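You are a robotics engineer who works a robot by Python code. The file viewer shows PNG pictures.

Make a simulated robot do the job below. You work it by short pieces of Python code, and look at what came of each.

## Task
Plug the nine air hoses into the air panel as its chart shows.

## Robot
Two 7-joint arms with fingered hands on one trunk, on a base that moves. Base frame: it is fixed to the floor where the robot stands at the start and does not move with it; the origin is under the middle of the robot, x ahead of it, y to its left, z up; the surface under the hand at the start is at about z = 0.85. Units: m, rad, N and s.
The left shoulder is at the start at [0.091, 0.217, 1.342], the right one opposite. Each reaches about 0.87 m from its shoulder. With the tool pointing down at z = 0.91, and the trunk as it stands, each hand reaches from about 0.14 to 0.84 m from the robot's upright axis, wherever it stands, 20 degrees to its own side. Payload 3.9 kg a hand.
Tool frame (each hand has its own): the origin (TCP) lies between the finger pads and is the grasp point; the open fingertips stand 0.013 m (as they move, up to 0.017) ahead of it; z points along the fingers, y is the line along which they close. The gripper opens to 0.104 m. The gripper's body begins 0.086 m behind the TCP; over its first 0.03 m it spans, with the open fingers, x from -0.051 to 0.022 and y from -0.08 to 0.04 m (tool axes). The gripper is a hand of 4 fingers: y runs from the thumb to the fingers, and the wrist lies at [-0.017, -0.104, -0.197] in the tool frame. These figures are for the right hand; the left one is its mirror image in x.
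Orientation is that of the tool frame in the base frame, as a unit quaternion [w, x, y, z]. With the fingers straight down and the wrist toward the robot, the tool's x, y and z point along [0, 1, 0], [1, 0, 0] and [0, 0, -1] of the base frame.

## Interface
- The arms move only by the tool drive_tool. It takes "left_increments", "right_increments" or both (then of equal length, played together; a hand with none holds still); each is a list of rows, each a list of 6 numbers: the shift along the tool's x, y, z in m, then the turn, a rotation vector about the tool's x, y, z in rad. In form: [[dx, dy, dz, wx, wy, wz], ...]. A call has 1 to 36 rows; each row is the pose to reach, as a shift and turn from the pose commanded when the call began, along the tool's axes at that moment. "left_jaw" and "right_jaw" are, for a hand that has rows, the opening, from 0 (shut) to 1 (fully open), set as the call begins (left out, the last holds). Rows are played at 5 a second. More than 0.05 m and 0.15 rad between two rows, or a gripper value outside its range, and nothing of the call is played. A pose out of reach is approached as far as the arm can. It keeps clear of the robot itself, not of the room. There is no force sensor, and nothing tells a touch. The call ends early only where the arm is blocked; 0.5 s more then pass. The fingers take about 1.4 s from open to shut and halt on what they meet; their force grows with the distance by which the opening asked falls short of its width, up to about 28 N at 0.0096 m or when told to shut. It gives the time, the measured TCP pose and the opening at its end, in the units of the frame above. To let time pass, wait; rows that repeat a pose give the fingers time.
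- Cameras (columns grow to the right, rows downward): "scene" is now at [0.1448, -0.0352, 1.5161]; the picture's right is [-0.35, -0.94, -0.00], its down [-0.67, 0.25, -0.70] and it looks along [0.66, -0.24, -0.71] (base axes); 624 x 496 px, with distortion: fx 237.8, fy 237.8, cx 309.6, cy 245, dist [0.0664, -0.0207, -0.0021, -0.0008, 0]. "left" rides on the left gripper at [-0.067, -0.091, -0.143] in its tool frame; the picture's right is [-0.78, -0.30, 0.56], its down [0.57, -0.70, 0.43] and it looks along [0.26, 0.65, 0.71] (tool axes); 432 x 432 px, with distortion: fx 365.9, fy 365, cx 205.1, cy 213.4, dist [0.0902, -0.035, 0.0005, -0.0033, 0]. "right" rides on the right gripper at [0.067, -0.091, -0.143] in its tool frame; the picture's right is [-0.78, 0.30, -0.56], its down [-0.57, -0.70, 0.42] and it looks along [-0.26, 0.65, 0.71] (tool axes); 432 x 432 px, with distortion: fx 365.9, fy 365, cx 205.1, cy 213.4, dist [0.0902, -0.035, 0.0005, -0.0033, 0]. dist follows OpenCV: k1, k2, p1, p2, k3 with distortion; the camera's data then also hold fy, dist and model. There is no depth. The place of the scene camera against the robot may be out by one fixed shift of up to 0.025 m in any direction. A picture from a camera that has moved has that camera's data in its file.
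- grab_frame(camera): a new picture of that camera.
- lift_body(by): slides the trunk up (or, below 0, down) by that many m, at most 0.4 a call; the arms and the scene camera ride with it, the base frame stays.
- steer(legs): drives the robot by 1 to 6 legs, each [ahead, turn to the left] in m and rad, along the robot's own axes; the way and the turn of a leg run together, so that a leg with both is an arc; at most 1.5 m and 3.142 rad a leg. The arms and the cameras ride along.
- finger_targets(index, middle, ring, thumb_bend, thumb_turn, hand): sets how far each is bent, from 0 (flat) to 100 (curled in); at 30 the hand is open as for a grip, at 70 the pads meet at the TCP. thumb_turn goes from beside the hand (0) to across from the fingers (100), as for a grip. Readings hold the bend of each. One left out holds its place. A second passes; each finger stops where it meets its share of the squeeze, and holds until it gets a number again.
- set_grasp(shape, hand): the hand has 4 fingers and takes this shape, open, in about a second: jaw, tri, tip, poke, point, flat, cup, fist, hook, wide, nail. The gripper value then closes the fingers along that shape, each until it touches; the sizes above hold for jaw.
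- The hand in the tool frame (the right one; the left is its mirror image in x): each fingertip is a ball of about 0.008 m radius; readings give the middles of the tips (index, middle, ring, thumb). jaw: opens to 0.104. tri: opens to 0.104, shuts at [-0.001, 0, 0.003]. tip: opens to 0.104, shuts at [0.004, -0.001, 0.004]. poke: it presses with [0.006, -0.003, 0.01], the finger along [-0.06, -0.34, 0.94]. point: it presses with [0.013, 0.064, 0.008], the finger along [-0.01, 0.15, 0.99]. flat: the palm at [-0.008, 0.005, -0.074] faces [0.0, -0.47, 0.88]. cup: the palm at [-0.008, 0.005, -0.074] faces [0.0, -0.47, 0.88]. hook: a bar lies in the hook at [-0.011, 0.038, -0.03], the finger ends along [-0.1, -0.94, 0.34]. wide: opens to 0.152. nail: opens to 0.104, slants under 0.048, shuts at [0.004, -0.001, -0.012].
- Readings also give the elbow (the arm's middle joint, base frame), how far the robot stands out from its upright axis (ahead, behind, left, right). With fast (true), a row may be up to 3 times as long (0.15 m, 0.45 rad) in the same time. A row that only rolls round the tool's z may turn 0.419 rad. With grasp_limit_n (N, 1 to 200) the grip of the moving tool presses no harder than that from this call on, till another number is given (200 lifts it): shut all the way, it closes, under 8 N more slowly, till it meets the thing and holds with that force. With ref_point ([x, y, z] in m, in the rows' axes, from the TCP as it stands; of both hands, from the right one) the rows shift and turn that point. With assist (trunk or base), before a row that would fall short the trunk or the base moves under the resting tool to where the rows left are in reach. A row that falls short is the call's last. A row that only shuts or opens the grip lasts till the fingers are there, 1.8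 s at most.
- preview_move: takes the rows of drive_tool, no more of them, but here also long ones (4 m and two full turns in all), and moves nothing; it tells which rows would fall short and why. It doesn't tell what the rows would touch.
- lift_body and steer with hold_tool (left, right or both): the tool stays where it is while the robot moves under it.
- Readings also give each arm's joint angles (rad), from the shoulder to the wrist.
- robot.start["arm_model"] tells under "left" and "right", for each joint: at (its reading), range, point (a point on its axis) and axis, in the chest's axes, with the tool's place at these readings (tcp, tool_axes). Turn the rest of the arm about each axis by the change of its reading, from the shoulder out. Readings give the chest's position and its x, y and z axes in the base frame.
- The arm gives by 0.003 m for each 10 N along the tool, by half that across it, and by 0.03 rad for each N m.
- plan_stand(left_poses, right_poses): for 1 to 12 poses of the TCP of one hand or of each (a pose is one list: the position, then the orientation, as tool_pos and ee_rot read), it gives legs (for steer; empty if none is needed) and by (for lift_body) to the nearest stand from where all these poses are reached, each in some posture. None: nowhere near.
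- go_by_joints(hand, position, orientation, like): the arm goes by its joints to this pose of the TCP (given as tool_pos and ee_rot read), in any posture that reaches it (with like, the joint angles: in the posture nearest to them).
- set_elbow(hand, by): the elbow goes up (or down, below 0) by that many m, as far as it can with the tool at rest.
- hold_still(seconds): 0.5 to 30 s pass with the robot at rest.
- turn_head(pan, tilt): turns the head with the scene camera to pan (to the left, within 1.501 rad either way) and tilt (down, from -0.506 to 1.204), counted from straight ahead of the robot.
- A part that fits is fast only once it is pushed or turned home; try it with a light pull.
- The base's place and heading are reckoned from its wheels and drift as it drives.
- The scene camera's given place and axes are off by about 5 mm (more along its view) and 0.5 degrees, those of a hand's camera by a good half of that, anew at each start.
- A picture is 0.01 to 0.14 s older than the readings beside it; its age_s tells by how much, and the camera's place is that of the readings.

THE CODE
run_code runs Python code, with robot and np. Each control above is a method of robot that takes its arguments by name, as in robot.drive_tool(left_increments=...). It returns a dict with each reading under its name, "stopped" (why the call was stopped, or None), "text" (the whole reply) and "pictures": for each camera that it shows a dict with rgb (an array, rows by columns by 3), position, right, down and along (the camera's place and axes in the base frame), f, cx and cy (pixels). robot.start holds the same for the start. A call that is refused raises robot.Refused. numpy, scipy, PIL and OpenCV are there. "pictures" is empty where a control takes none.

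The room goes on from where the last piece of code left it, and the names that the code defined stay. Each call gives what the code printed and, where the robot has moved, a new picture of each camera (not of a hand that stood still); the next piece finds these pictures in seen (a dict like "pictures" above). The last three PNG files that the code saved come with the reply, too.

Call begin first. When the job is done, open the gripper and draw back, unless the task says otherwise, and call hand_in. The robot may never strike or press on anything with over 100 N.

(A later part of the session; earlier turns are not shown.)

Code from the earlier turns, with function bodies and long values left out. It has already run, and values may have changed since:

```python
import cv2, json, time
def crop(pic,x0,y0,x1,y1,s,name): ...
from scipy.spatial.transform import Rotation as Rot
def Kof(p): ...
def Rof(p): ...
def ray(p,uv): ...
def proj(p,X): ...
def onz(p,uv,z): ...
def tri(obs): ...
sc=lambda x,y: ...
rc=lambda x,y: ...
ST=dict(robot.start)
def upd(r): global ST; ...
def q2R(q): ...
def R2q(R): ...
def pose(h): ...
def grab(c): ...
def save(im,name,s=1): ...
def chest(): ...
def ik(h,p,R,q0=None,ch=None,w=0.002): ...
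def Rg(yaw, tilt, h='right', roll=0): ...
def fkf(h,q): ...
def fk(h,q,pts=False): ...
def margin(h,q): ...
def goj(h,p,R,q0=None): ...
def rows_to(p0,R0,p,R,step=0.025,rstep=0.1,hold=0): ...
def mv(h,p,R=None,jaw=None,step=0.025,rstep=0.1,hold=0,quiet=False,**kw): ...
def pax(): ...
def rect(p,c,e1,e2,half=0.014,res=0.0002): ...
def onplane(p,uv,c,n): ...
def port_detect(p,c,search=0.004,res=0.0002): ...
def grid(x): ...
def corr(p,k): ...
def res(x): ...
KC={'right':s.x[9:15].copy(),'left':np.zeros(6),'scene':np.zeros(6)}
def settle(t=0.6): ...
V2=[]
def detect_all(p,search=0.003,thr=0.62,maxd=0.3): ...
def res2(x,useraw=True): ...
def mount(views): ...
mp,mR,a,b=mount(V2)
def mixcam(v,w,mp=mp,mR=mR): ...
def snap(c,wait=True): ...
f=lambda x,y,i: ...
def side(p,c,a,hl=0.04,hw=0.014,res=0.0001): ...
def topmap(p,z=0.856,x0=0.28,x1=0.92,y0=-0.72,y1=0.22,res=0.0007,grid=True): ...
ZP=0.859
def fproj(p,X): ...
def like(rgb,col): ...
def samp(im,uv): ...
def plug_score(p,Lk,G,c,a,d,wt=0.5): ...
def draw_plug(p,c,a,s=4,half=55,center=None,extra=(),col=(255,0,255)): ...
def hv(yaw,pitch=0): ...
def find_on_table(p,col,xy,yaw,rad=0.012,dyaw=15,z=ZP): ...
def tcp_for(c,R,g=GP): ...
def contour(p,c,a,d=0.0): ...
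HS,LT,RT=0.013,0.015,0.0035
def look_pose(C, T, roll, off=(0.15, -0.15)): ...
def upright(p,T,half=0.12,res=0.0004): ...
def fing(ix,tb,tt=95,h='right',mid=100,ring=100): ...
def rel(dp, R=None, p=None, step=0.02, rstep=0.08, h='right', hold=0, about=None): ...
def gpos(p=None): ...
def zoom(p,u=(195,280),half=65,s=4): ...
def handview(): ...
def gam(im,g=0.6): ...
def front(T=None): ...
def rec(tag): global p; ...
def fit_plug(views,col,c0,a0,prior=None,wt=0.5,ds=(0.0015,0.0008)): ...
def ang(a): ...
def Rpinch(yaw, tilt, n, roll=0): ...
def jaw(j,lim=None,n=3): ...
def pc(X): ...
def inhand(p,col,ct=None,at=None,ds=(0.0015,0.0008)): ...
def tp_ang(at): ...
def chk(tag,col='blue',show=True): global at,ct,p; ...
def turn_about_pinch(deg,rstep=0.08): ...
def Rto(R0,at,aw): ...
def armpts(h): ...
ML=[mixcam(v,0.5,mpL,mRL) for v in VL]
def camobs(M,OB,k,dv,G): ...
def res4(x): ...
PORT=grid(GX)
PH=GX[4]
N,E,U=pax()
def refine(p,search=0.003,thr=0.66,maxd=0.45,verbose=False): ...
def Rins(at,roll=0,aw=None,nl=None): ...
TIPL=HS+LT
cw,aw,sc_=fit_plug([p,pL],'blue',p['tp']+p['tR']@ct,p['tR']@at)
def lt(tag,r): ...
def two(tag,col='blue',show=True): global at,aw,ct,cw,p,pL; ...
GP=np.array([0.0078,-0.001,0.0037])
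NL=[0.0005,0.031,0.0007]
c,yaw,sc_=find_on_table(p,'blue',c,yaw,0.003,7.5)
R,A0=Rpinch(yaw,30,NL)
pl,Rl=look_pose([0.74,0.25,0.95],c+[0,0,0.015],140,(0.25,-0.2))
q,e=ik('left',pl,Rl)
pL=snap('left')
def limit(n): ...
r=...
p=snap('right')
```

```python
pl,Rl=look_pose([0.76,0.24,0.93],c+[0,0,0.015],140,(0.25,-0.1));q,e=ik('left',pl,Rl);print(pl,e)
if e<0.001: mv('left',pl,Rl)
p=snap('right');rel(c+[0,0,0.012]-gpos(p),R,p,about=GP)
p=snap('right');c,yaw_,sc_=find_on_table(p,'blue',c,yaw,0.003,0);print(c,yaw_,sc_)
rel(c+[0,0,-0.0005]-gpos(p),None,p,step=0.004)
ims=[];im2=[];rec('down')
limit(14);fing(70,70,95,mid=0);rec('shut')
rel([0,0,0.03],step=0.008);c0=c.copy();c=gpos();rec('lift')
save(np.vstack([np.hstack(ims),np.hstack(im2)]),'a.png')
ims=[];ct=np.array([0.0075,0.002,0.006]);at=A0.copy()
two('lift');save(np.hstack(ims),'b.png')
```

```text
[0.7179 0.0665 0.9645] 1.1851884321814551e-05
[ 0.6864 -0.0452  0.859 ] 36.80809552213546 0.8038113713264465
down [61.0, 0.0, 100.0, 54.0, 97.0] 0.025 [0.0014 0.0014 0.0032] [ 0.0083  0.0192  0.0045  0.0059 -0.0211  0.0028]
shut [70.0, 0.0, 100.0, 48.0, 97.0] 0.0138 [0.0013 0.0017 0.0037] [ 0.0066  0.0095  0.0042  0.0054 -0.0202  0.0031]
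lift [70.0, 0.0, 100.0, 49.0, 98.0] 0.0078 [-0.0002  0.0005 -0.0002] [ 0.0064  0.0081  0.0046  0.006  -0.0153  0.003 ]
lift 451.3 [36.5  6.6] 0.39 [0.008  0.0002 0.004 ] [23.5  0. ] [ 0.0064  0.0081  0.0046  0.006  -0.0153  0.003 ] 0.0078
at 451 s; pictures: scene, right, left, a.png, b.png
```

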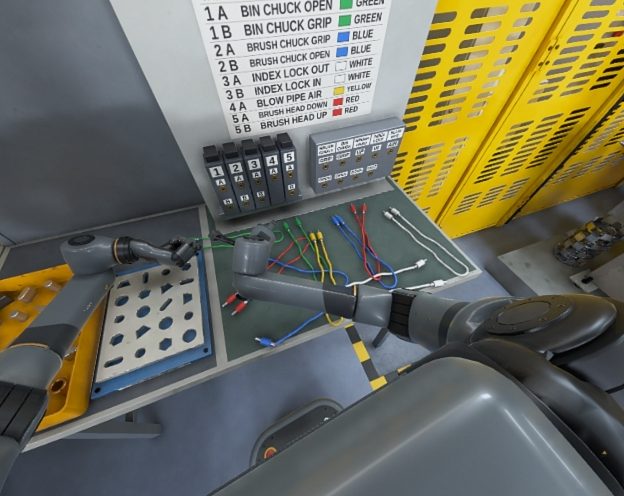

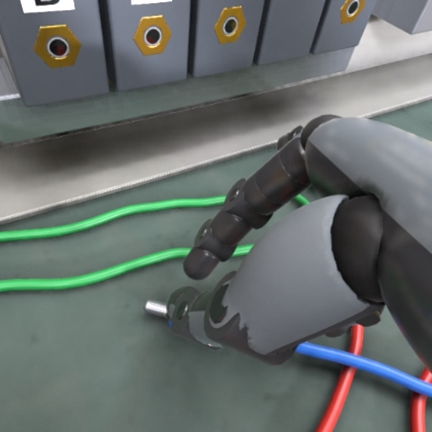

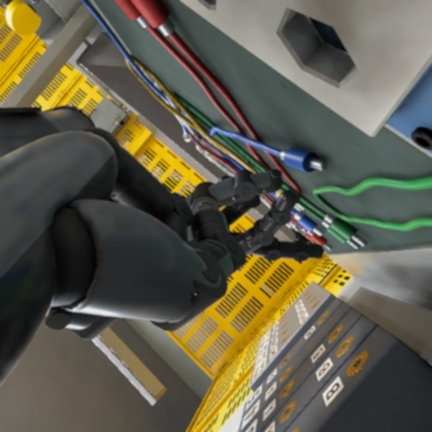

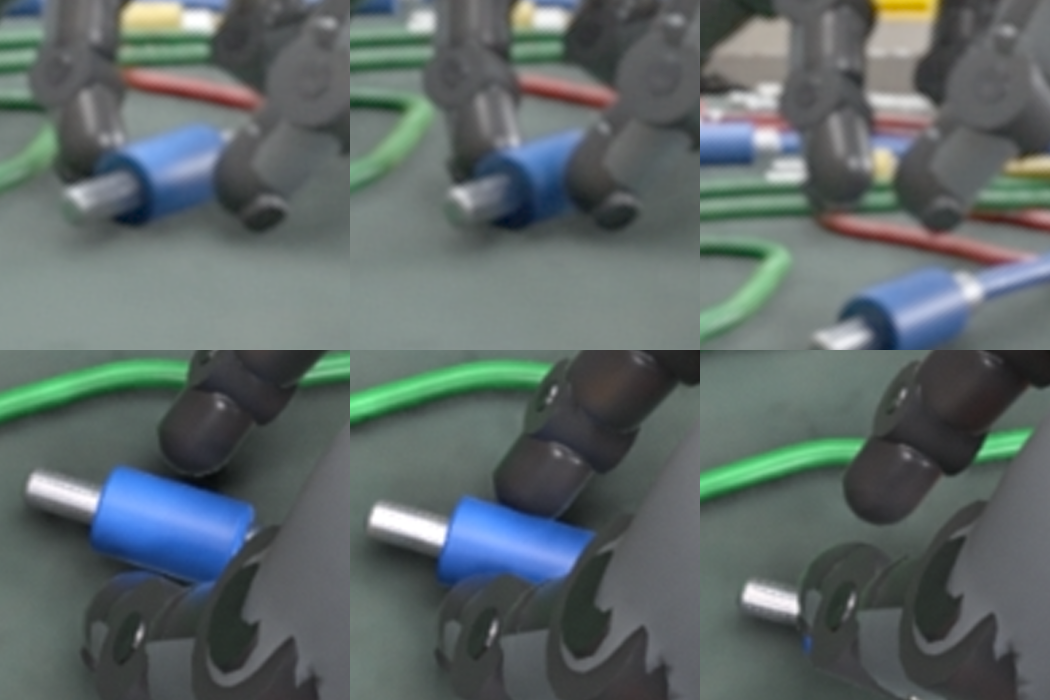

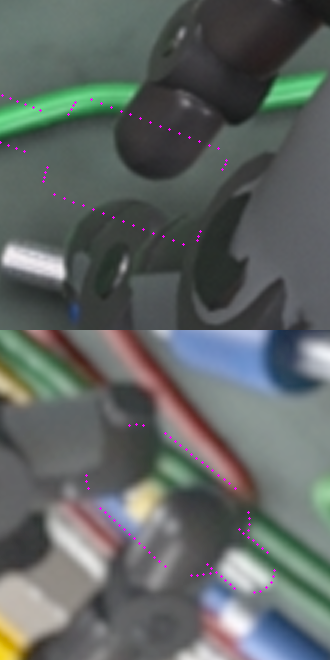

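```python
rel([0,0,0.03]);limit(200)
def rt(tag): print(tag,ST['t'],ST['right_shape'],ST['right_bend'],np.array(ST['right_fingertips'])[[0,1,3]].ravel(),ST['right_gripper_width'])
ims=[]
fing(61,61.5,95,mid=0);rt('a');ims.append(snap('right')['rgb'])
fing(55,70,95,mid=0);rt('b');settle(1);rt('b')
upd(robot.set_grasp(shape='jaw',hand='right'));rt('jaw');settle(1);rt('jaw')
fing(61,61.5,95,mid=30,ring=30);rt('c');settle(1);rt('c');ims.append(snap('right')['rgb'])
fing(61,61.5,95,mid=0,ring=30);rt('d');settle(1);rt('d')
fing(61,61.5,95,mid=0,ring=100);rt('e');settle(2);rt('e');ims.append(snap('right')['rgb'])
fing(55,70,95,mid=0);rt('f');settle(1);rt('f')
save(np.hstack(ims),'a.png')
```

```text
a 453.2 fingers [61.0, 0.0, 100.0, 54.0, 96.0] [ 0.0089  0.0198  0.0038 -0.0113  0.1055 -0.0194  0.0067 -0.0222  0.0031] 0.0262
b 454.7 fingers [56.0, 0.0, 100.0, 70.0, 98.0] [ 0.0096  0.027   0.0045 -0.0113  0.1055 -0.0194  0.0058 -0.0093  0.0028] 0.0216
b 455.7 fingers [56.0, 0.0, 100.0, 70.0, 98.0] [ 0.0096  0.027   0.0045 -0.0113  0.1055 -0.0194  0.0058 -0.0093  0.0028] 0.0216
jaw 456.6 jaw [31.0, 29.0, 39.0, 32.0, 98.0] [ 0.0116  0.0566  0.0023 -0.0105  0.0606  0.0028 -0.0001 -0.0587  0.0018] 0.0998
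jaw 457.6 jaw [31.0, 30.0, 30.0, 30.0, 98.0] [ 0.0116  0.0566  0.0023 -0.0112  0.0599  0.0041 -0.0006 -0.0599  0.0012] 0.1028
c 458.9 fingers [50.0, 30.0, 30.0, 49.0, 96.0] [ 0.0091  0.0302  0.0068 -0.0112  0.0599  0.0041  0.007  -0.0218  0.0033] 0.0373
c 459.9 fingers [61.0, 30.0, 30.0, 49.0, 96.0] [ 0.0092  0.0204  0.0046 -0.0112  0.0599  0.0041  0.007  -0.0218  0.0033] 0.0262
d 461.7 fingers [61.0, 7.0, 30.0, 48.0, 96.0] [ 0.0078  0.0185  0.0042 -0.0109  0.0968 -0.0124  0.0068 -0.0207  0.0032] 0.0255
d 462.7 fingers [61.0, 0.0, 30.0, 62.0, 96.0] [ 0.0078  0.0185  0.0042 -0.0113  0.1061 -0.0202  0.007  -0.0208  0.0041] 0.0254
e 463.9 fingers [61.0, 0.0, 69.0, 48.0, 96.0] [ 0.0078  0.0185  0.0042 -0.0113  0.1061 -0.0202  0.007  -0.0208  0.0041] 0.0253
e 465.9 fingers [61.0, 0.0, 93.0, 49.0, 96.0] [ 0.0078  0.0185  0.0042 -0.0113  0.1061 -0.0202  0.006  -0.0207  0.0031] 0.0256
f 467.4 fingers [55.0, 0.0, 100.0, 74.0, 98.0] [ 0.0088  0.0273  0.0042 -0.0113  0.1061 -0.0202  0.0065 -0.0108  0.0047] 0.0219
f 468.4 fingers [55.0, 0.0, 100.0, 74.0, 98.0] [ 0.0088  0.0273  0.0042 -0.0113  0.1061 -0.0202  0.0069 -0.009   0.0038] 0.0219
at 468 s; pictures: scene, right, a.png
```

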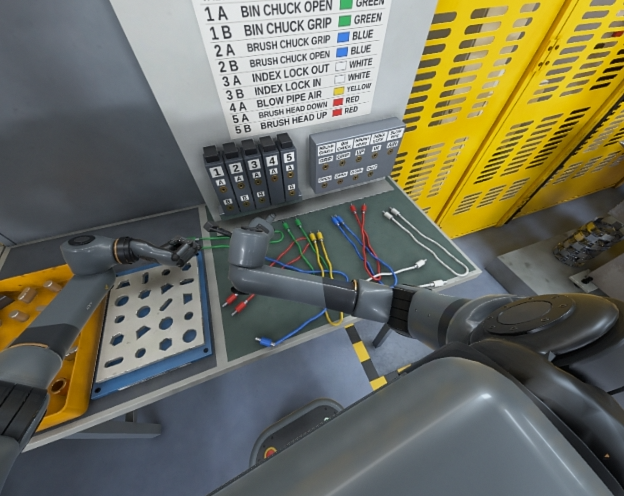

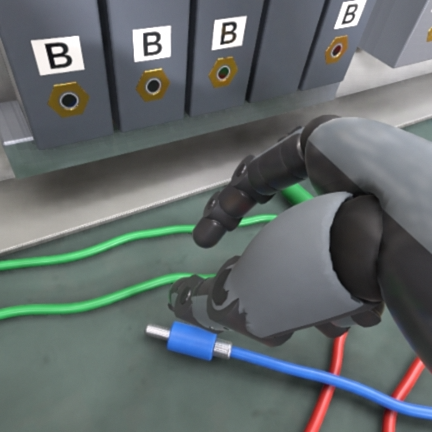

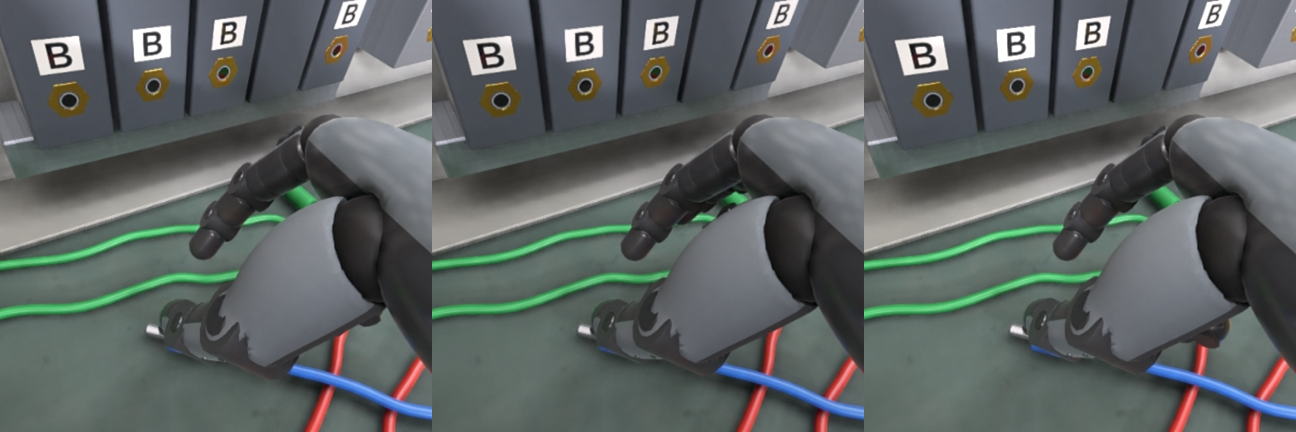

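```python
mv('left',pose('left')[0]+[-0.02,0.12,0.05],quiet=True)
rel([-0.02,0,0.04])
upd(robot.set_grasp(shape='nail',hand='right'));settle(1.5);jaw(0.26)
GP=np.array([0.0045,-0.002,-0.0125]);NL=[0.0085,0.031,0.0008]
def avec(t,psi):
    t,psi=np.radians([t,psi]);return np.array([np.cos(t)*np.cos(psi),np.sin(psi),np.sin(t)*np.cos(psi)])
for nm in('1B','2B','5B','c1b','c4b','1A','c5t'):
    for roll in(0,15,30):
        R=Rins(avec(22,0),roll,nl=[0,1,0]);tg=PORT[nm]-N*0.013-R@GP
        q,e=ik('right',tg,R,q0=[0.7,0.1,-0.5,1.2,-0.3,-1.7,2.5],w=0.004);print(nm,roll,np.round(q,2),round(e,4),round(margin('right',q),2),pc(tg+R@mp))
R=Rins(avec(25,0),15,nl=[0,1,0]);mv('right',PORT['3B']-N*0.13-R@GP,R,quiet=True)
p,n=refine(snap('right'));g0=gpos(p);print(n,ST['right_joint angles'])
for d in [E]*4+[-E]*4+[U]*4+[-U]*4+[N]*3:
    rel(d*0.001);q_=snap('right');p,n=refine(q_);print(n,np.round(pc(gpos(p))-pc(g0),4)*1e3,np.round(pc(gpos(q_))-pc(g0),4)*1e3)
```

```text
1B 0 [ 1.28 -0.01 -1.32  0.54  0.69 -1.63  2.66] 0.0001 0.34 [-0.004  -0.0881  1.0943]
1B 15 [ 1.02 -0.   -0.65  0.8   0.13 -1.65  2.52] 0.0001 0.36 [-0.004  -0.0477  1.1122]
1B 30 [ 0.89  0.05 -0.5   1.02  0.18 -1.59  2.5 ] 0.0 0.41 [-0.004  -0.0041  1.119 ]
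2B 0 [ 1.   -0.04 -0.62  0.7  -0.12 -1.71  2.42] 0.0001 0.3 [-0.004  -0.0381  1.0943]
2B 15 [ 0.88  0.01 -0.45  0.94 -0.08 -1.68  2.38] 0.0 0.33 [-0.004   0.0023  1.1122]
2B 30 [ 0.79  0.08 -0.39  1.13  0.11 -1.62  2.39] 0.0 0.38 [-0.004   0.0459  1.119 ]
5B 0 [ 0.7   0.02 -0.15  1.04 -0.56 -1.63  2.04] 0.0 0.38 [-0.004   0.1118  1.0943]
5B 15 [ 0.67  0.08 -0.11  1.18 -0.3  -1.63  2.03] 0.0 0.37 [-0.004   0.1522  1.1122]
5B 30 [ 0.63  0.2  -0.12  1.3   0.06 -1.63  2.09] 0.0 0.37 [-0.004   0.1958  1.119 ]
c1b 0 [ 0.62  0.11  0.06  1.13 -0.59 -1.5   1.84] 0.0 0.51 [-0.0042  0.2268  1.0943]
c1b 15 [ 0.63  0.14  0.13  1.21 -0.33 -1.54  1.79] 0.0 0.47 [-0.0042  0.2672  1.1122]
c1b 30 [ 0.59  0.34  0.02  1.28  0.14 -1.59  1.9 ] 0.0 0.42 [-0.0042  0.3109  1.119 ]
c4b 0 [ 0.68  0.25  0.43  0.97 -0.61 -1.23  1.56] 0.0 0.65 [-0.0042  0.4009  1.0943]
c4b 15 [ 0.85  0.21  0.77  0.91 -0.59 -1.26  1.35] 0.0 0.61 [-0.0042  0.4413  1.1122]
c4b 30 [ 0.72  1.08 -0.7   1.08  1.09 -1.16  1.97] 0.0 0.84 [-0.0042  0.485   1.119 ]
1A 0 [ 1.21 -0.04 -0.8   0.66  0.17 -1.82  2.48] 0.0001 0.19 [-0.004  -0.0881  1.1643]
1A 15 [ 1.05 -0.02 -0.51  0.9   0.04 -1.8   2.43] 0.0001 0.21 [-0.004  -0.0477  1.1822]
1A 30 [ 0.96  0.07 -0.46  1.12  0.21 -1.75  2.48] 0.0001 0.26 [-0.004  -0.0041  1.189 ]
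c5t 0 [ 0.91  0.25  0.82  0.92 -0.84 -1.18  1.29] 0.0 0.65 [-0.0042  0.459   1.1643]
c5t 15 [ 1.13  0.3   1.2   0.78 -0.93 -1.2   1.14] 0.0 0.7 [-0.0042  0.4994  1.1822]
c5t 30 [ 0.93  1.23 -0.94  0.96  1.36 -1.16  1.81] 0.0 0.85 [-0.0042  0.543   1.189 ]
1 [0.419, 0.147, -0.548, 1.663, -0.213, -1.911, 2.384]
1 [-0.2  1.5  0.4] [-1.4  2.   0.3]
1 [-0.7  1.8  0.5] [-0.6  1.2  0.1]
1 [ 0.7  4.  -0.5] [ 0.1  4.  -0.9]
1 [0.1 4.6 0.5] [0.2 4.3 0.4]
1 [-0.5  3.1  0.5] [-0.8  3.   0.2]
1 [ 0.8  2.7 -0.3] [ 0.8  2.6 -0.4]
1 [0.5 0.8 0.3] [ 0.4  0.1 -0.2]
1 [ 0.6 -0.1  0.1] [1.  0.1 0.5]
1 [ 0.7 -0.3  0.8] [ 0.8 -0.7  0.6]
1 [0.3 0.3 1.9] [0.2 0.3 1.9]
1 [-0.3  0.4  3.5] [-0.3  0.4  3.5]
1 [0.1 0.7 4.1] [0.6 0.4 4.1]
1 [-0.4  0.1  3.3] [-1.1  0.5  3.3]
1 [-0.3 -0.2  2.5] [ 0.1 -0.2  2.8]
1 [-0.2 -0.3  1.1] [-0.5  0.   1.2]
1 [ 0.4  0.2 -0.4] [ 0.3  0.1 -0.5]
1 [ 1.1 -0.2  1.1] [ 1.5 -0.3  1.3]
1 [ 1.6 -0.5  1.3] [ 1.2 -0.6  1. ]
1 [3.3 0.1 0.7] [2.9 0.5 0.9]
at 499 s; pictures: scene, right, left
```

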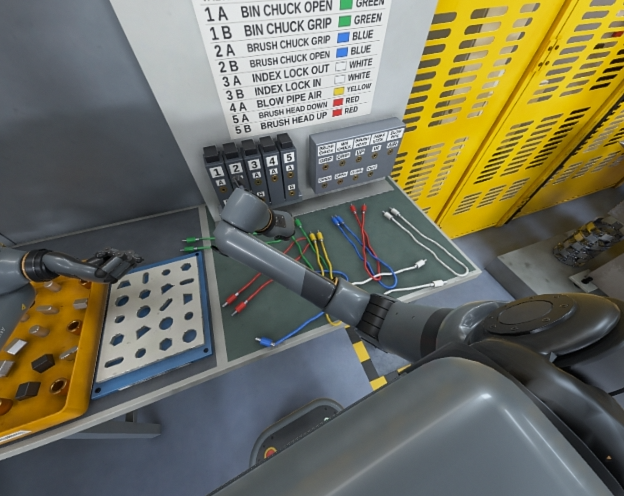

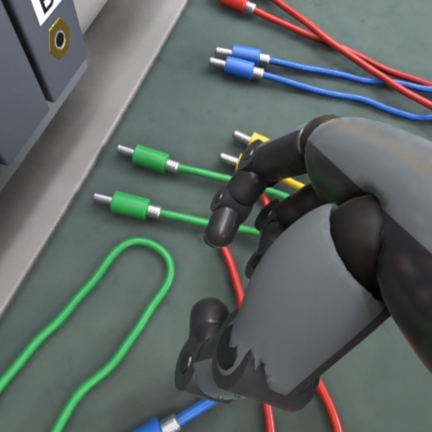

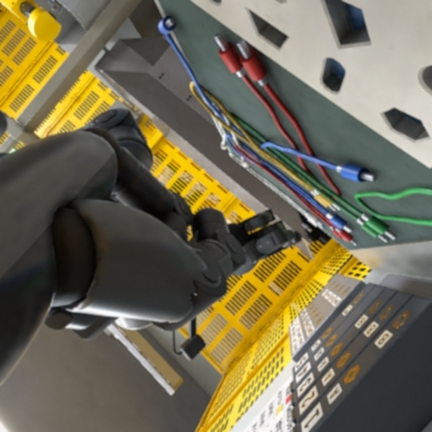

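```python
GN=np.array([0.0045,-0.002,-0.0125]);NLN=[0.0085,0.031,0.0008]
def hover(col,xy,yaw,tilt=22,rad=0.012,dyaw=15,z=ZP,dpsi=0):
    global GP,NL,A0,p,c
    GP,NL=GN,NLN
    c=np.array([xy[0],xy[1],z]);R,A0=Rpinch(yaw+dpsi,tilt,NL)
    g=gpos();tgt=c-0.03*hv(yaw)+[0,0,0.045]
    if np.linalg.norm((g-tgt)[:2])>0.03:
        zz=max(g[2],tgt[2]+0.03)
        if zz>g[2]+0.005: rel([0,0,zz-g[2]])
        rel(np.r_[tgt[:2],zz]-gpos(),R,about=GP,step=0.03,rstep=0.12)
    rel(tgt-gpos(),R,about=GP)
    p=snap('right');c,yaw,sc_=find_on_table(p,col,c,yaw,rad,dyaw,z);print('hover',c,round(yaw,1),round(sc_,2),ST['right_joint angles'])
    return c,yaw,sc_
def descend(col,c,yaw,tilt=22,back=0.002,dz=0.0005,dpsi=0,roll=0):
    global p,A0
    R,A0=Rpinch(yaw+dpsi,tilt,NL,roll)
    rel(c-back*hv(yaw)+[0,0,0.016]-gpos(p),R,p,about=GP)
    p=snap('right');c2,yaw2,sc_=find_on_table(p,col,c,yaw,0.0,0,c[2])
    if sc_>0.5 and np.linalg.norm(c2-c)<0.004: c=(c+2*c2)/3
    rel(c-back*hv(yaw)+[0,0,dz]-gpos(p),None,p,step=0.004)
    p=snap('right');d=gpos(p)-c;print('down',round(sc_,2),np.round([d@hv(yaw),d@hv(yaw-90),d[2]],4),ST['right_joint angles'])
    return c
c,yaw,sc_=hover('blue',(0.685,-0.04),37)
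pl,Rl=look_pose([0.74,0.24,0.95],c+[0,0,0.015],140,(0.25,-0.1));mv('left',pl,Rl)
c=descend('blue',c,yaw)
ims=[];im2=[];rec('down')
jaw(0,5);rec('shut');jaw(0,15)
rel([0,0,0.01],step=0.005);rec('lift')
save(np.vstack([np.hstack(ims),np.hstack(im2)]),'a.png')
ims=[];ct=GP+[0,-0.001,0];at=A0.copy()
two('lift')
for tt in(97.5,95):
    upd(robot.finger_targets(thumb_turn=tt,hand='right'))
    if two('turn %d'%tt)<0.6: break
save(np.hstack(ims),'b.png')
```

```text
hover [ 0.681  -0.0459  0.859 ] 40.7 1.04 [0.429, 0.248, -0.792, 1.627, -0.188, -1.679, 2.115]
down 0.96 [-0.0004  0.0004  0.0006] [0.45, 0.229, -0.824, 1.466, -0.175, -1.508, 2.114]
down [71.0, 93.0, 95.0, 50.0, 100.0] 0.0272 [-0.     -0.0006  0.0006] [ 0.0091  0.0216 -0.0118  0.0012 -0.0218 -0.0128]
shut [75.0, 99.0, 100.0, 50.0, 100.0] 0.0085 [ 0.0005 -0.0002  0.0005] [ 0.0078  0.0088 -0.0113  0.0007 -0.0184 -0.0127]
lift [75.0, 100.0, 100.0, 50.0, 100.0] 0.0065 [-0.0007 -0.0011  0.0101] [ 0.0075  0.008  -0.0116 -0.0014 -0.0184 -0.0124]
lift 514.8 [47.4  5. ] 1.23 [ 0.0027 -0.0035 -0.0116] [ 18.7 -21.2] [ 0.0075  0.008  -0.0116 -0.0014 -0.0184 -0.0124] 0.0065
turn 97 516.5 [21.   5.4] 1.21 [ 0.0085 -0.0042 -0.0112] [16.2  5. ] [ 0.0075  0.008  -0.0116  0.0093 -0.019  -0.0115] 0.012
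turn 95 518.4 [24.   4.4] 1.26 [ 0.0077 -0.0042 -0.0115] [17.5  2.1] [ 0.0075  0.008  -0.0116  0.0077 -0.0188 -0.013 ] 0.012
at 518 s; pictures: scene, right, left, a.png, b.png
```

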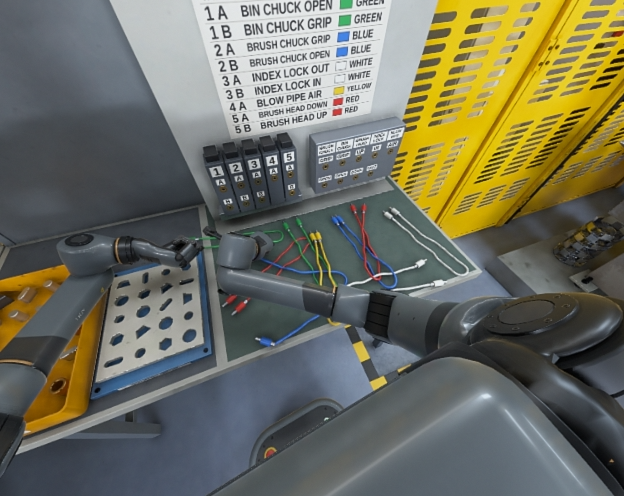

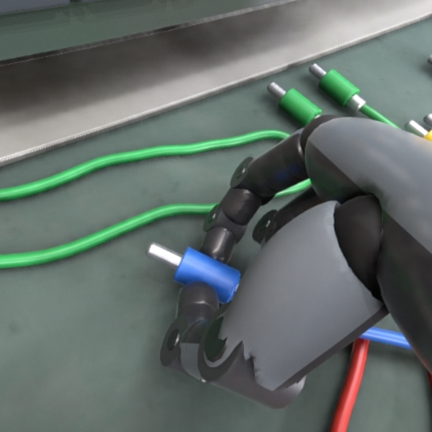

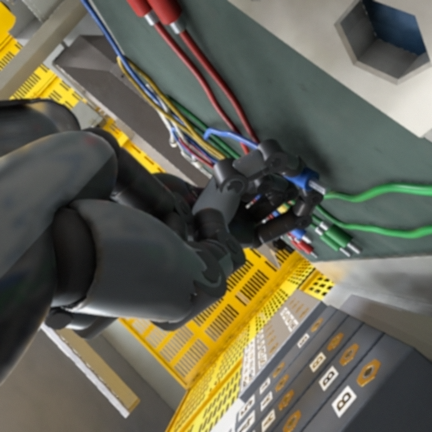

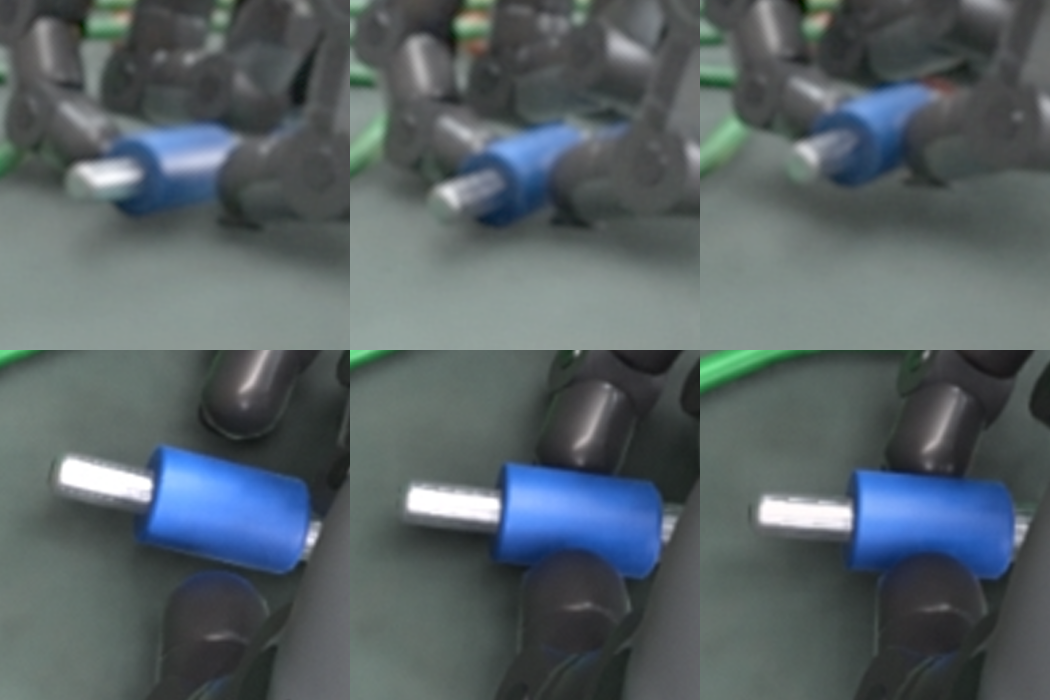

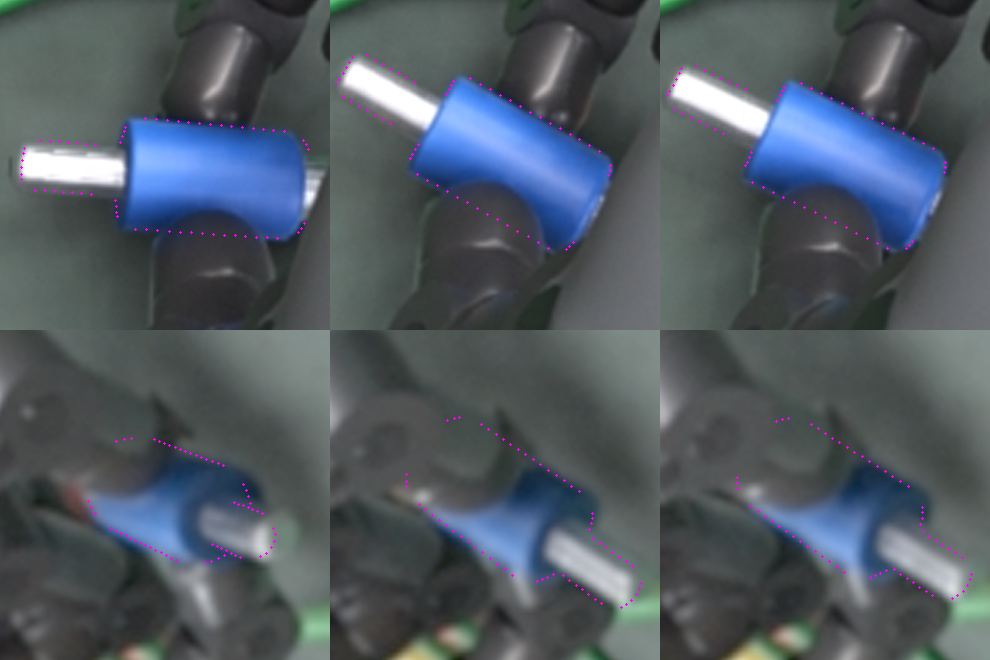

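```python
def both(pl,Rl,pr,Rr,p=None,step=0.015,rstep=0.08):
    l0,L0=pose('left');r0,R0=(p['tp'],p['tR']) if p is not None else pose('right')
    n=max(len(rows_to(l0,L0,pl,Rl,0.03,0.12)),len(rows_to(r0,R0,pr,Rr,step,rstep)))
    f=lambda p0,R0,p1,R1:[[float(v) for v in np.r_[R0.T@(p1-p0),Rot.from_matrix(R0.T@R1).as_rotvec()]*(i+1)/n] for i in range(n)]
    return upd(robot.drive_tool(left_increments=f(l0,L0,pl,Rl),right_increments=f(r0,R0,pr,Rr)))
NL=[0,1,0.03];GP=np.array([0.0077,-0.005,-0.012])
ROLL=20
R=Rins(avec(20,2),ROLL)
rel([0,0,0.04],step=0.012)
pl,Rl=look_pose([0.70,0.28,0.96],PORT['2B']-N*0.04,110,(0.25,-0.1));print(pl)
both(pl,Rl,PORT['2B']-N*(TIPL+0.06)-R@ct,R)
print(ST['right_joint angles'],ST['right_elbow'])
def two(tag,col='blue',show=True):
    global p,pL,ct,at,cw,aw
    p=snap('right');pL=snap('left',False);p,n1=refine(p);pL,n2=refine(pL)
    cw,aw,sc_=fit_plug([p,pL],col,p['tp']+p['tR']@ct,p['tR']@at)
    ct,at=p['tR'].T@(cw-p['tp']),p['tR'].T@aw
    print(tag,ST['t'],n1,n2,'tip',pc(cw+TIPL*aw),ang(aw),round(sc_,2),ct,tp_ang(at),p['tips'][[0,3]].ravel(),ST['right_gripper_width'])
    if show: ims.append(np.vstack([draw_plug(p,cw,aw,half=55,s=3,center=(185,270)),gam(draw_plug(pL,cw,aw,s=5,half=33))]))
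    return sc_
ims=[];two('standoff');settle(4);two('wait');save(np.hstack(ims),'a.png')
save(gam(upright(pL,cw+[-0.02,0,0.05],0.13,0.0003)),'b.png')
```

```text
[0.7616 0.1171 1.0125]
[0.658, 0.195, -0.646, 1.457, 0.099, -1.881, 2.491] [0.3414, -0.207, 1.0513]
standoff 522.5 2 2 tip [-0.0607  0.0481  0.951 ] [-5.8  3.6] 1.12 [ 0.007  -0.0039 -0.0112] [17.1 -1.2] [ 0.0075  0.008  -0.0116  0.0077 -0.0188 -0.013 ] 0.0119
wait 527.5 2 2 tip [-0.0607  0.0481  0.9509] [-5.9  3. ] 1.1 [ 0.007  -0.0039 -0.0112] [17.6 -1. ] [ 0.0075  0.008  -0.0116  0.0077 -0.0188 -0.013 ] 0.0119
at 527 s; pictures: scene, right, left, a.png, b.png
```

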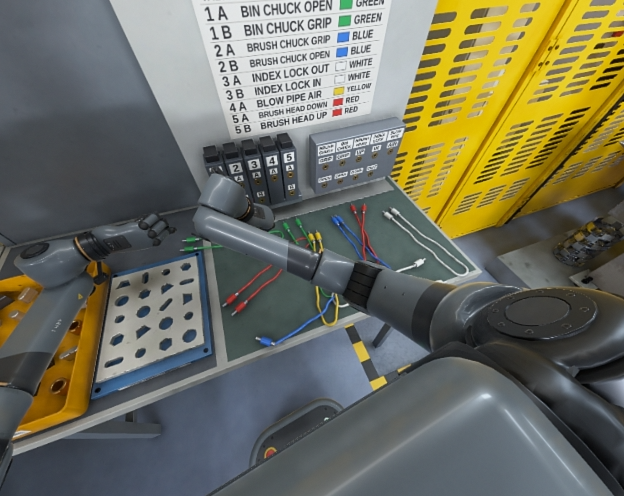

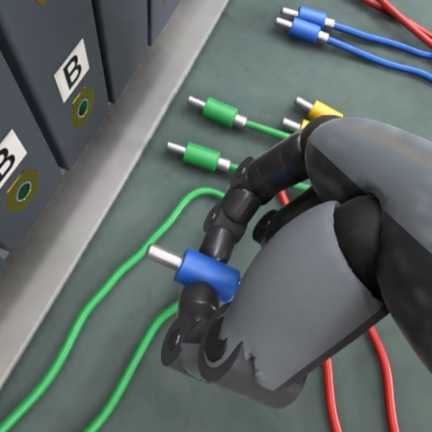

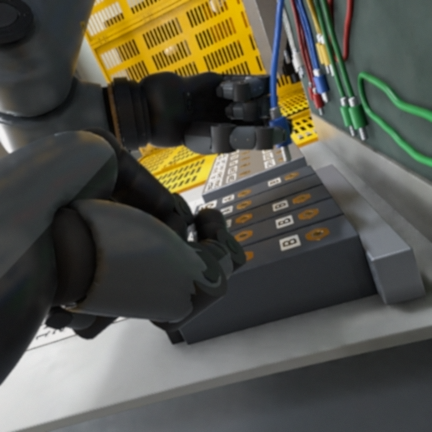

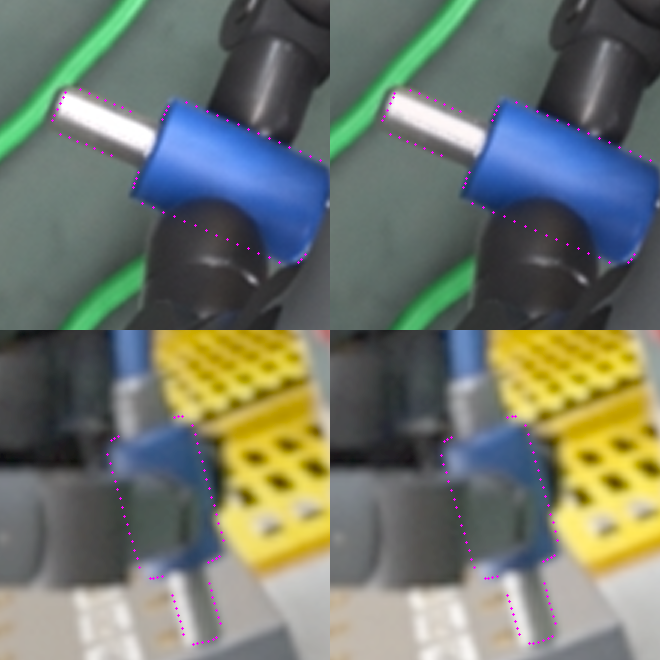

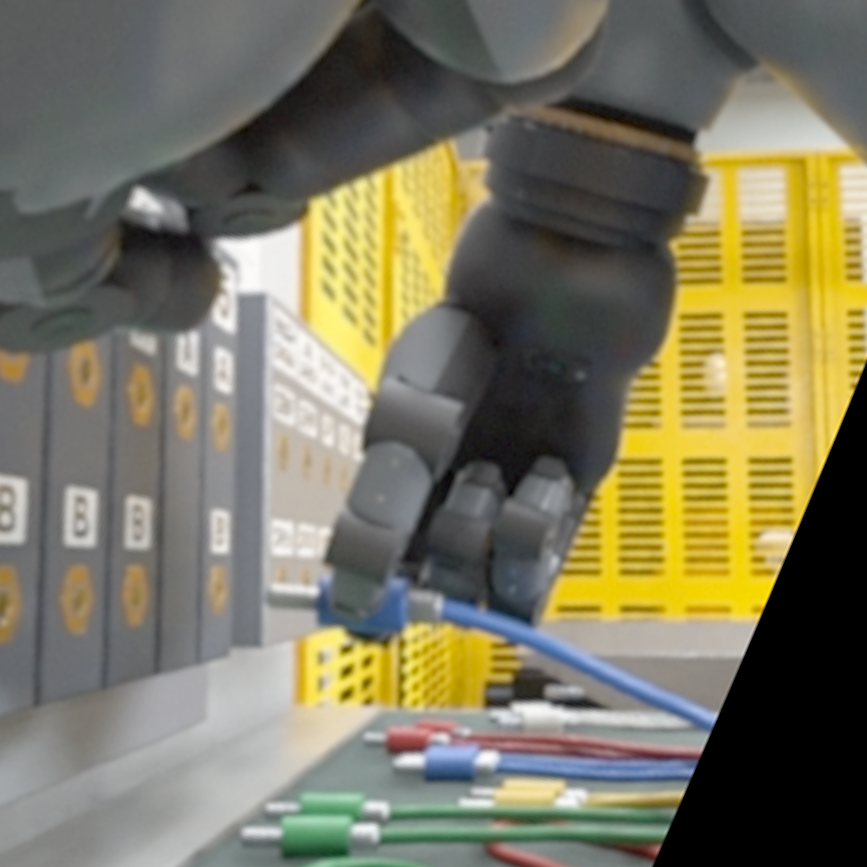

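```python
v=corr(ML[5],KC['left']);C0=np.array([0.5357,-0.0282,1.098])
im=gam(upright(v,C0,0.05,0.0002)).copy();cv2.drawMarker(im,(250,250),(255,0,255),0,20,1)
for k in range(0,500,50): cv2.line(im,(k,0),(k,10),(255,0,255),1)
save(im,'a.png')
print(pc(p['position']+N*(0.0607+0.015)),v['position'])
W=[corr(mixcam(v,0.5),KC['right']) for v in V2]
f2=lambda x,y,i:((x-864*i+.5)/2-.5,(y+.5)/2-.5)
for n,a,b in[('cap5 top front right',(199,78,0),(955,222,1)),('cap5 top front left',(126,91,0),(887,263,1)),('outlet top back left',(207,108,0),(1047,133,1)),('outlet top front left',(350,119,0),(1119,163,1))]:
    X,e=tri([(W[10],f2(*a)),(W[11],f2(*b))]);print(n,pc(X),e)
```

```text
[-0.0034  0.0101  1.1097] [0.6772 0.2434 0.9779]
cap5 top front right [0.0118 0.2158 1.1171] [array([-0.7, -1. ]), array([0.6, 0.5])]
cap5 top front left [0.0123 0.1878 1.1186] [array([-3.2, -4.5]), array([2.6, 1.8])]
outlet top back left [0.0563 0.2837 1.0995] [array([-1.6, -2.4]), array([1.6, 1.5])]
outlet top front left [0.0016 0.2828 1.0991] [array([-0.6, -1. ]), array([0.6, 0.6])]
at 527 s; pictures: a.png
```

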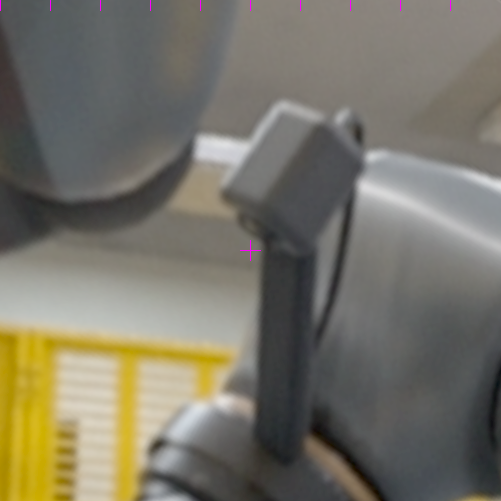

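```python
def tip_err(nm):
    d=cw+TIPL*aw-PORT[nm];return np.array([d@N,d@E,d[2]])
def align(nm,stand,pitch=None,step=0.008,off=(0,0)):
    R=None if pitch is None else Rto(p['tR'],at,hv(np.degrees(PH),pitch))
    return rel(PORT[nm]-N*stand+off[0]*E+off[1]*U-(cw+TIPL*aw),R,p,about=ct+TIPL*at,step=step)
def two(tag,col='blue',show=True,nm=None):
    global p,pL,ct,at,cw,aw
    p=snap('right');pL=snap('left',False);p,n1=refine(p);pL,n2=refine(pL)
    cw,aw,sc_=fit_plug([p,pL],col,p['tp']+p['tR']@ct,p['tR']@at)
    ct,at=p['tR'].T@(cw-p['tp']),p['tR'].T@aw
    print(tag,ST['t'],n1,n2,'tip',np.round(tip_err(nm)*1e3,1) if nm else pc(cw+TIPL*aw),'dir',ang(aw)-[np.round(np.degrees(PH),1),0],'sc',round(sc_,2),'ct',np.round(ct*1e3,1),tp_ang(at),'camN',pc(p['position'])[[0,2]],ST['right_gripper_width'])
    if show:
        ex=[PORT[nm]] if nm else []
        ims.append(np.vstack([draw_plug(p,cw,aw,half=55,s=3,center=(175,265),extra=ex),gam(draw_plug(pL,cw,aw,s=5,half=33,center=proj(pL,cw+0.012*aw),extra=ex))]))
    return sc_
ims=[]
align('2B',0.012,4,0.012);two('12',nm='2B')
align('2B',0.003);two('3',nm='2B')
align('2B',0.002);two('2',nm='2B')
save(np.hstack(ims),'a.png')
```

```text
12 529.6 1 1 tip [-12.5   0.1   0.8] dir [-0.2  5.1] sc 1.0 ct [  6.9  -3.9 -11. ] [16.9 -1.1] camN [-0.0336  1.1091] 0.0119
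3 531.1 0 1 tip [-2.9  0.8 -2.1] dir [-1.8  1.2] sc 0.99 ct [  7.1  -4.2 -11.3] [20.1  1.8] camN [-0.0242  1.1076] 0.0119
2 532.9 0 1 tip [-1.7 -1.3  3.7] dir [0.2 8.6] sc 1.0 ct [  6.6  -3.9 -11. ] [13.3 -2.6] camN [-0.0211  1.1103] 0.0119
at 534 s; pictures: scene, right, a.png
```

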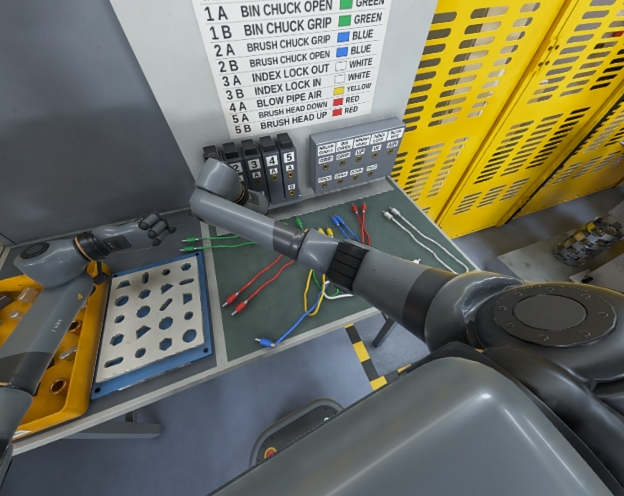

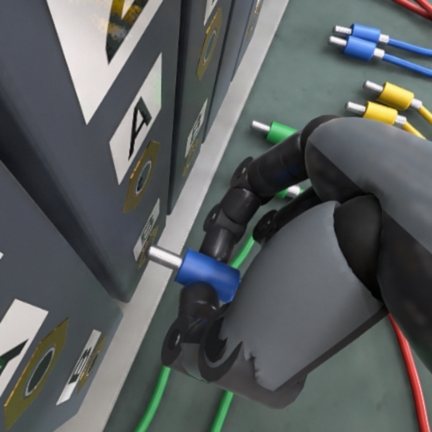

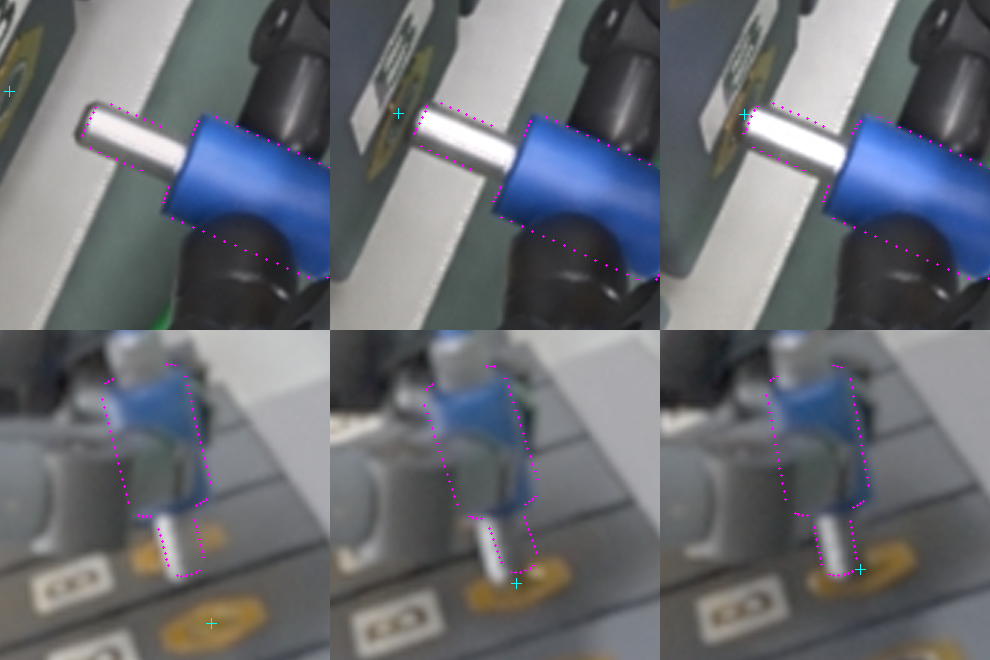

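```python
def sideview(p,nm,s=0.00008,hl=0.02,hw=0.012,g=0.6,back=0.008):
    # picture resampled so that the port's axis is the middle row, panel to the right
    X=PORT[nm]-N*back;v=X-p['position'];w=np.cross(N,v);w/=np.linalg.norm(w)
    if w[2]*2-w@E>0: w=-w
    gx=np.arange(-hl,hl,s);k=np.arange(-hw,hw,s)
    P_=X+gx[None,:,None]*N+k[:,None,None]*w
    uv=fproj(p,P_).astype(np.float32);im=gam(cv2.remap(p['rgb'],uv[...,0],uv[...,1],cv2.INTER_CUBIC),g).copy()
    cy=int(hw/s);cx=int((hl+back)/s)
    for y in(cy-int(RT/s),cy+int(RT/s)): 
        for x in range(0,im.shape[1],14): cv2.line(im,(x,y),(x+3,y),(255,0,255),1)
    cv2.drawMarker(im,(cx,cy),(0,255,255),0,15,1)
    return im
rel(E*0.001-U*0.0033-N*0.001,None,p)
ims=[];two('a',nm='2B',show=False)
save(np.hstack([sideview(p,'2B',g=0.8),sideview(pL,'2B')]),'a.png')
```

```text
a 535.1 0 1 tip [-3.5  0.3 -0.6] dir [-1.3  6.3] sc 0.98 ct [  7.3  -4.9 -12.2] [15.  -0.6] camN [-0.0232  1.1056] 0.0119
at 535 s; pictures: scene, right, a.png
```

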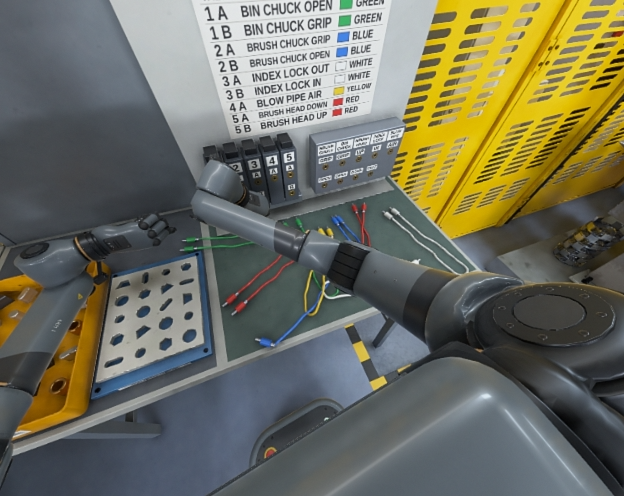

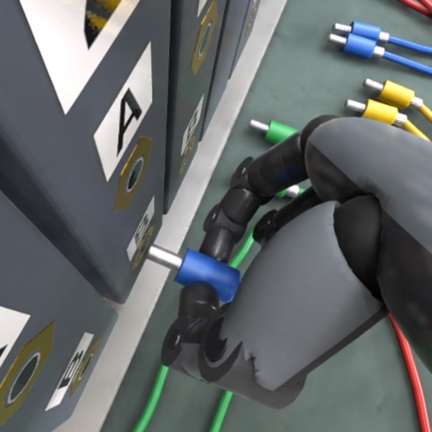

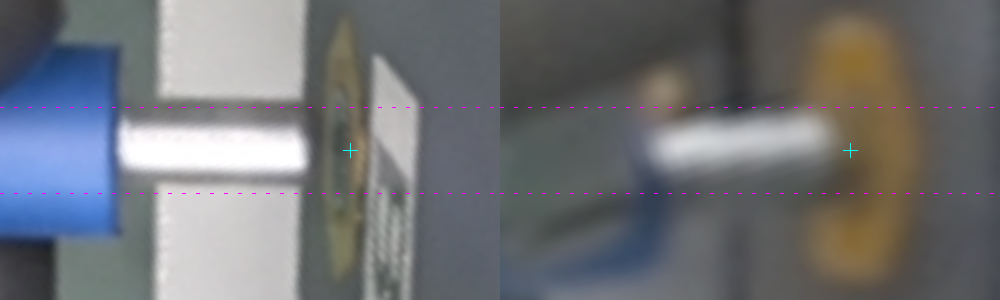

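```python
vs=[]
def look2(tag,nm,col):
    s_=two(tag,col,nm=nm,show=False);print('    pinch',np.round((pc(gpos(p))-pc(PORT[nm]))*1e3,1),p['tips'][[0,3]].ravel())
    vs.append(np.hstack([sideview(p,nm,0.00012,hl=0.026,g=0.8,back=0.016),sideview(pL,nm,0.00012,hl=0.026,back=0.016)]));return s_
rel(N*0.0075+U*0.0003,None,p,step=0.003);look2('in4','2B','blue')
rel(N*0.005+U*0.002,None,p,step=0.003);look2('in9','2B','blue')
save(np.vstack(vs),'a.png')
```

```text
in4 536.6 0 1 tip [ 3.   1.3 -4. ] dir [-0.8  0.1] sc 0.92 ct [  6.2  -3.6 -11.4] [21.2  1. ] camN [-0.0165  1.1067] 0.0119
    pinch [-23.9   0.   -2.6] [ 0.0075  0.008  -0.0116  0.0083 -0.0176 -0.0138]
in9 538.1 0 1 tip [ 7.9  0.9 -3.9] dir [-0.1 -3.3] sc 0.72 ct [  5.5  -3.5 -11.5] [24.6  1.4] camN [-0.0107  1.1087] 0.0119
    pinch [-18.3  -0.2  -0.6] [ 0.0086  0.0092 -0.0103  0.0083 -0.0176 -0.0138]
at 538 s; pictures: scene, right, a.png
```

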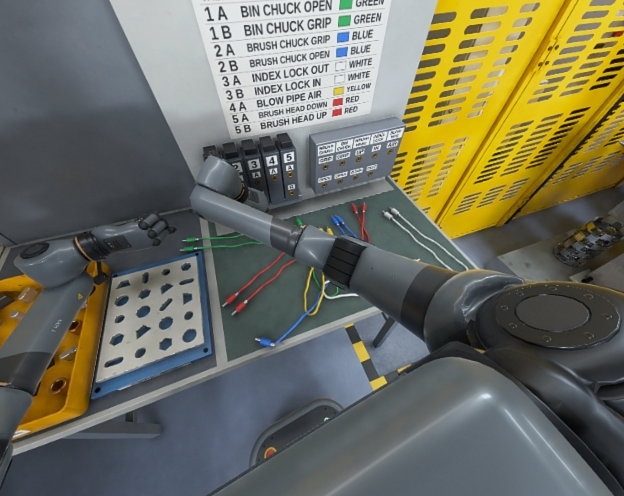

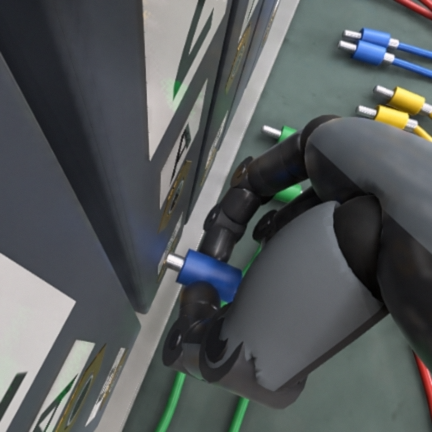

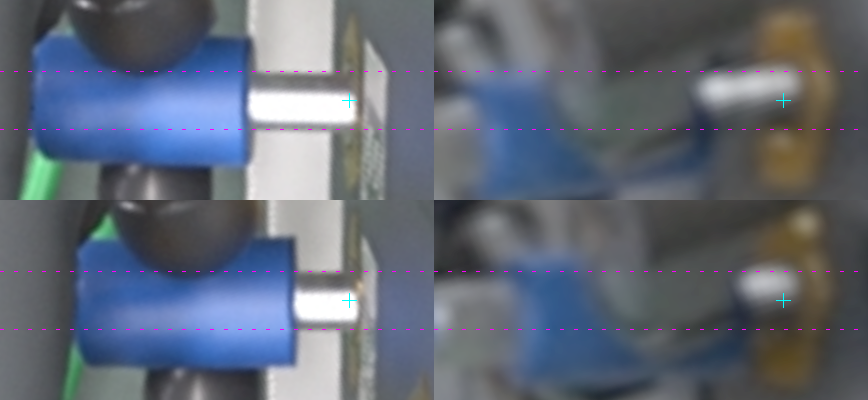

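```python
vs=[]
def look3(tag,nm):
    global p,pL
    p=snap('right');pL,_=refine(snap('left',False));print(tag,'pinch',np.round((pc(gpos(p))-pc(PORT[nm]))*1e3,1),p['tips'][[0,3]].ravel(),pc(p['position']))
    vs.append(np.hstack([sideview(p,nm,0.00012,hl=0.026,hw=0.016,g=0.8,back=0.016),sideview(pL,nm,0.00012,hl=0.026,hw=0.016,back=0.016)]))
R=Rot.from_rotvec(E*np.radians(3)).as_matrix()@p['tR']
rel(N*0.005+U*0.0005,R,p,step=0.003,about=GP);look3('a','2B')
rel(N*0.004,None,p,step=0.002);look3('b','2B')
save(np.vstack(vs),'a.png')
```

```text
a pinch [-17.3  -1.1  -0.5] [ 0.0086  0.0092 -0.0103  0.0072 -0.0179 -0.0129] [-0.0178  0.0113  1.1088]
b pinch [-12.   -1.3   0.2] [ 0.0086  0.0092 -0.0103  0.0072 -0.0179 -0.0129] [-0.0125  0.0112  1.1094]
at 541 s; pictures: scene, right, a.png
```

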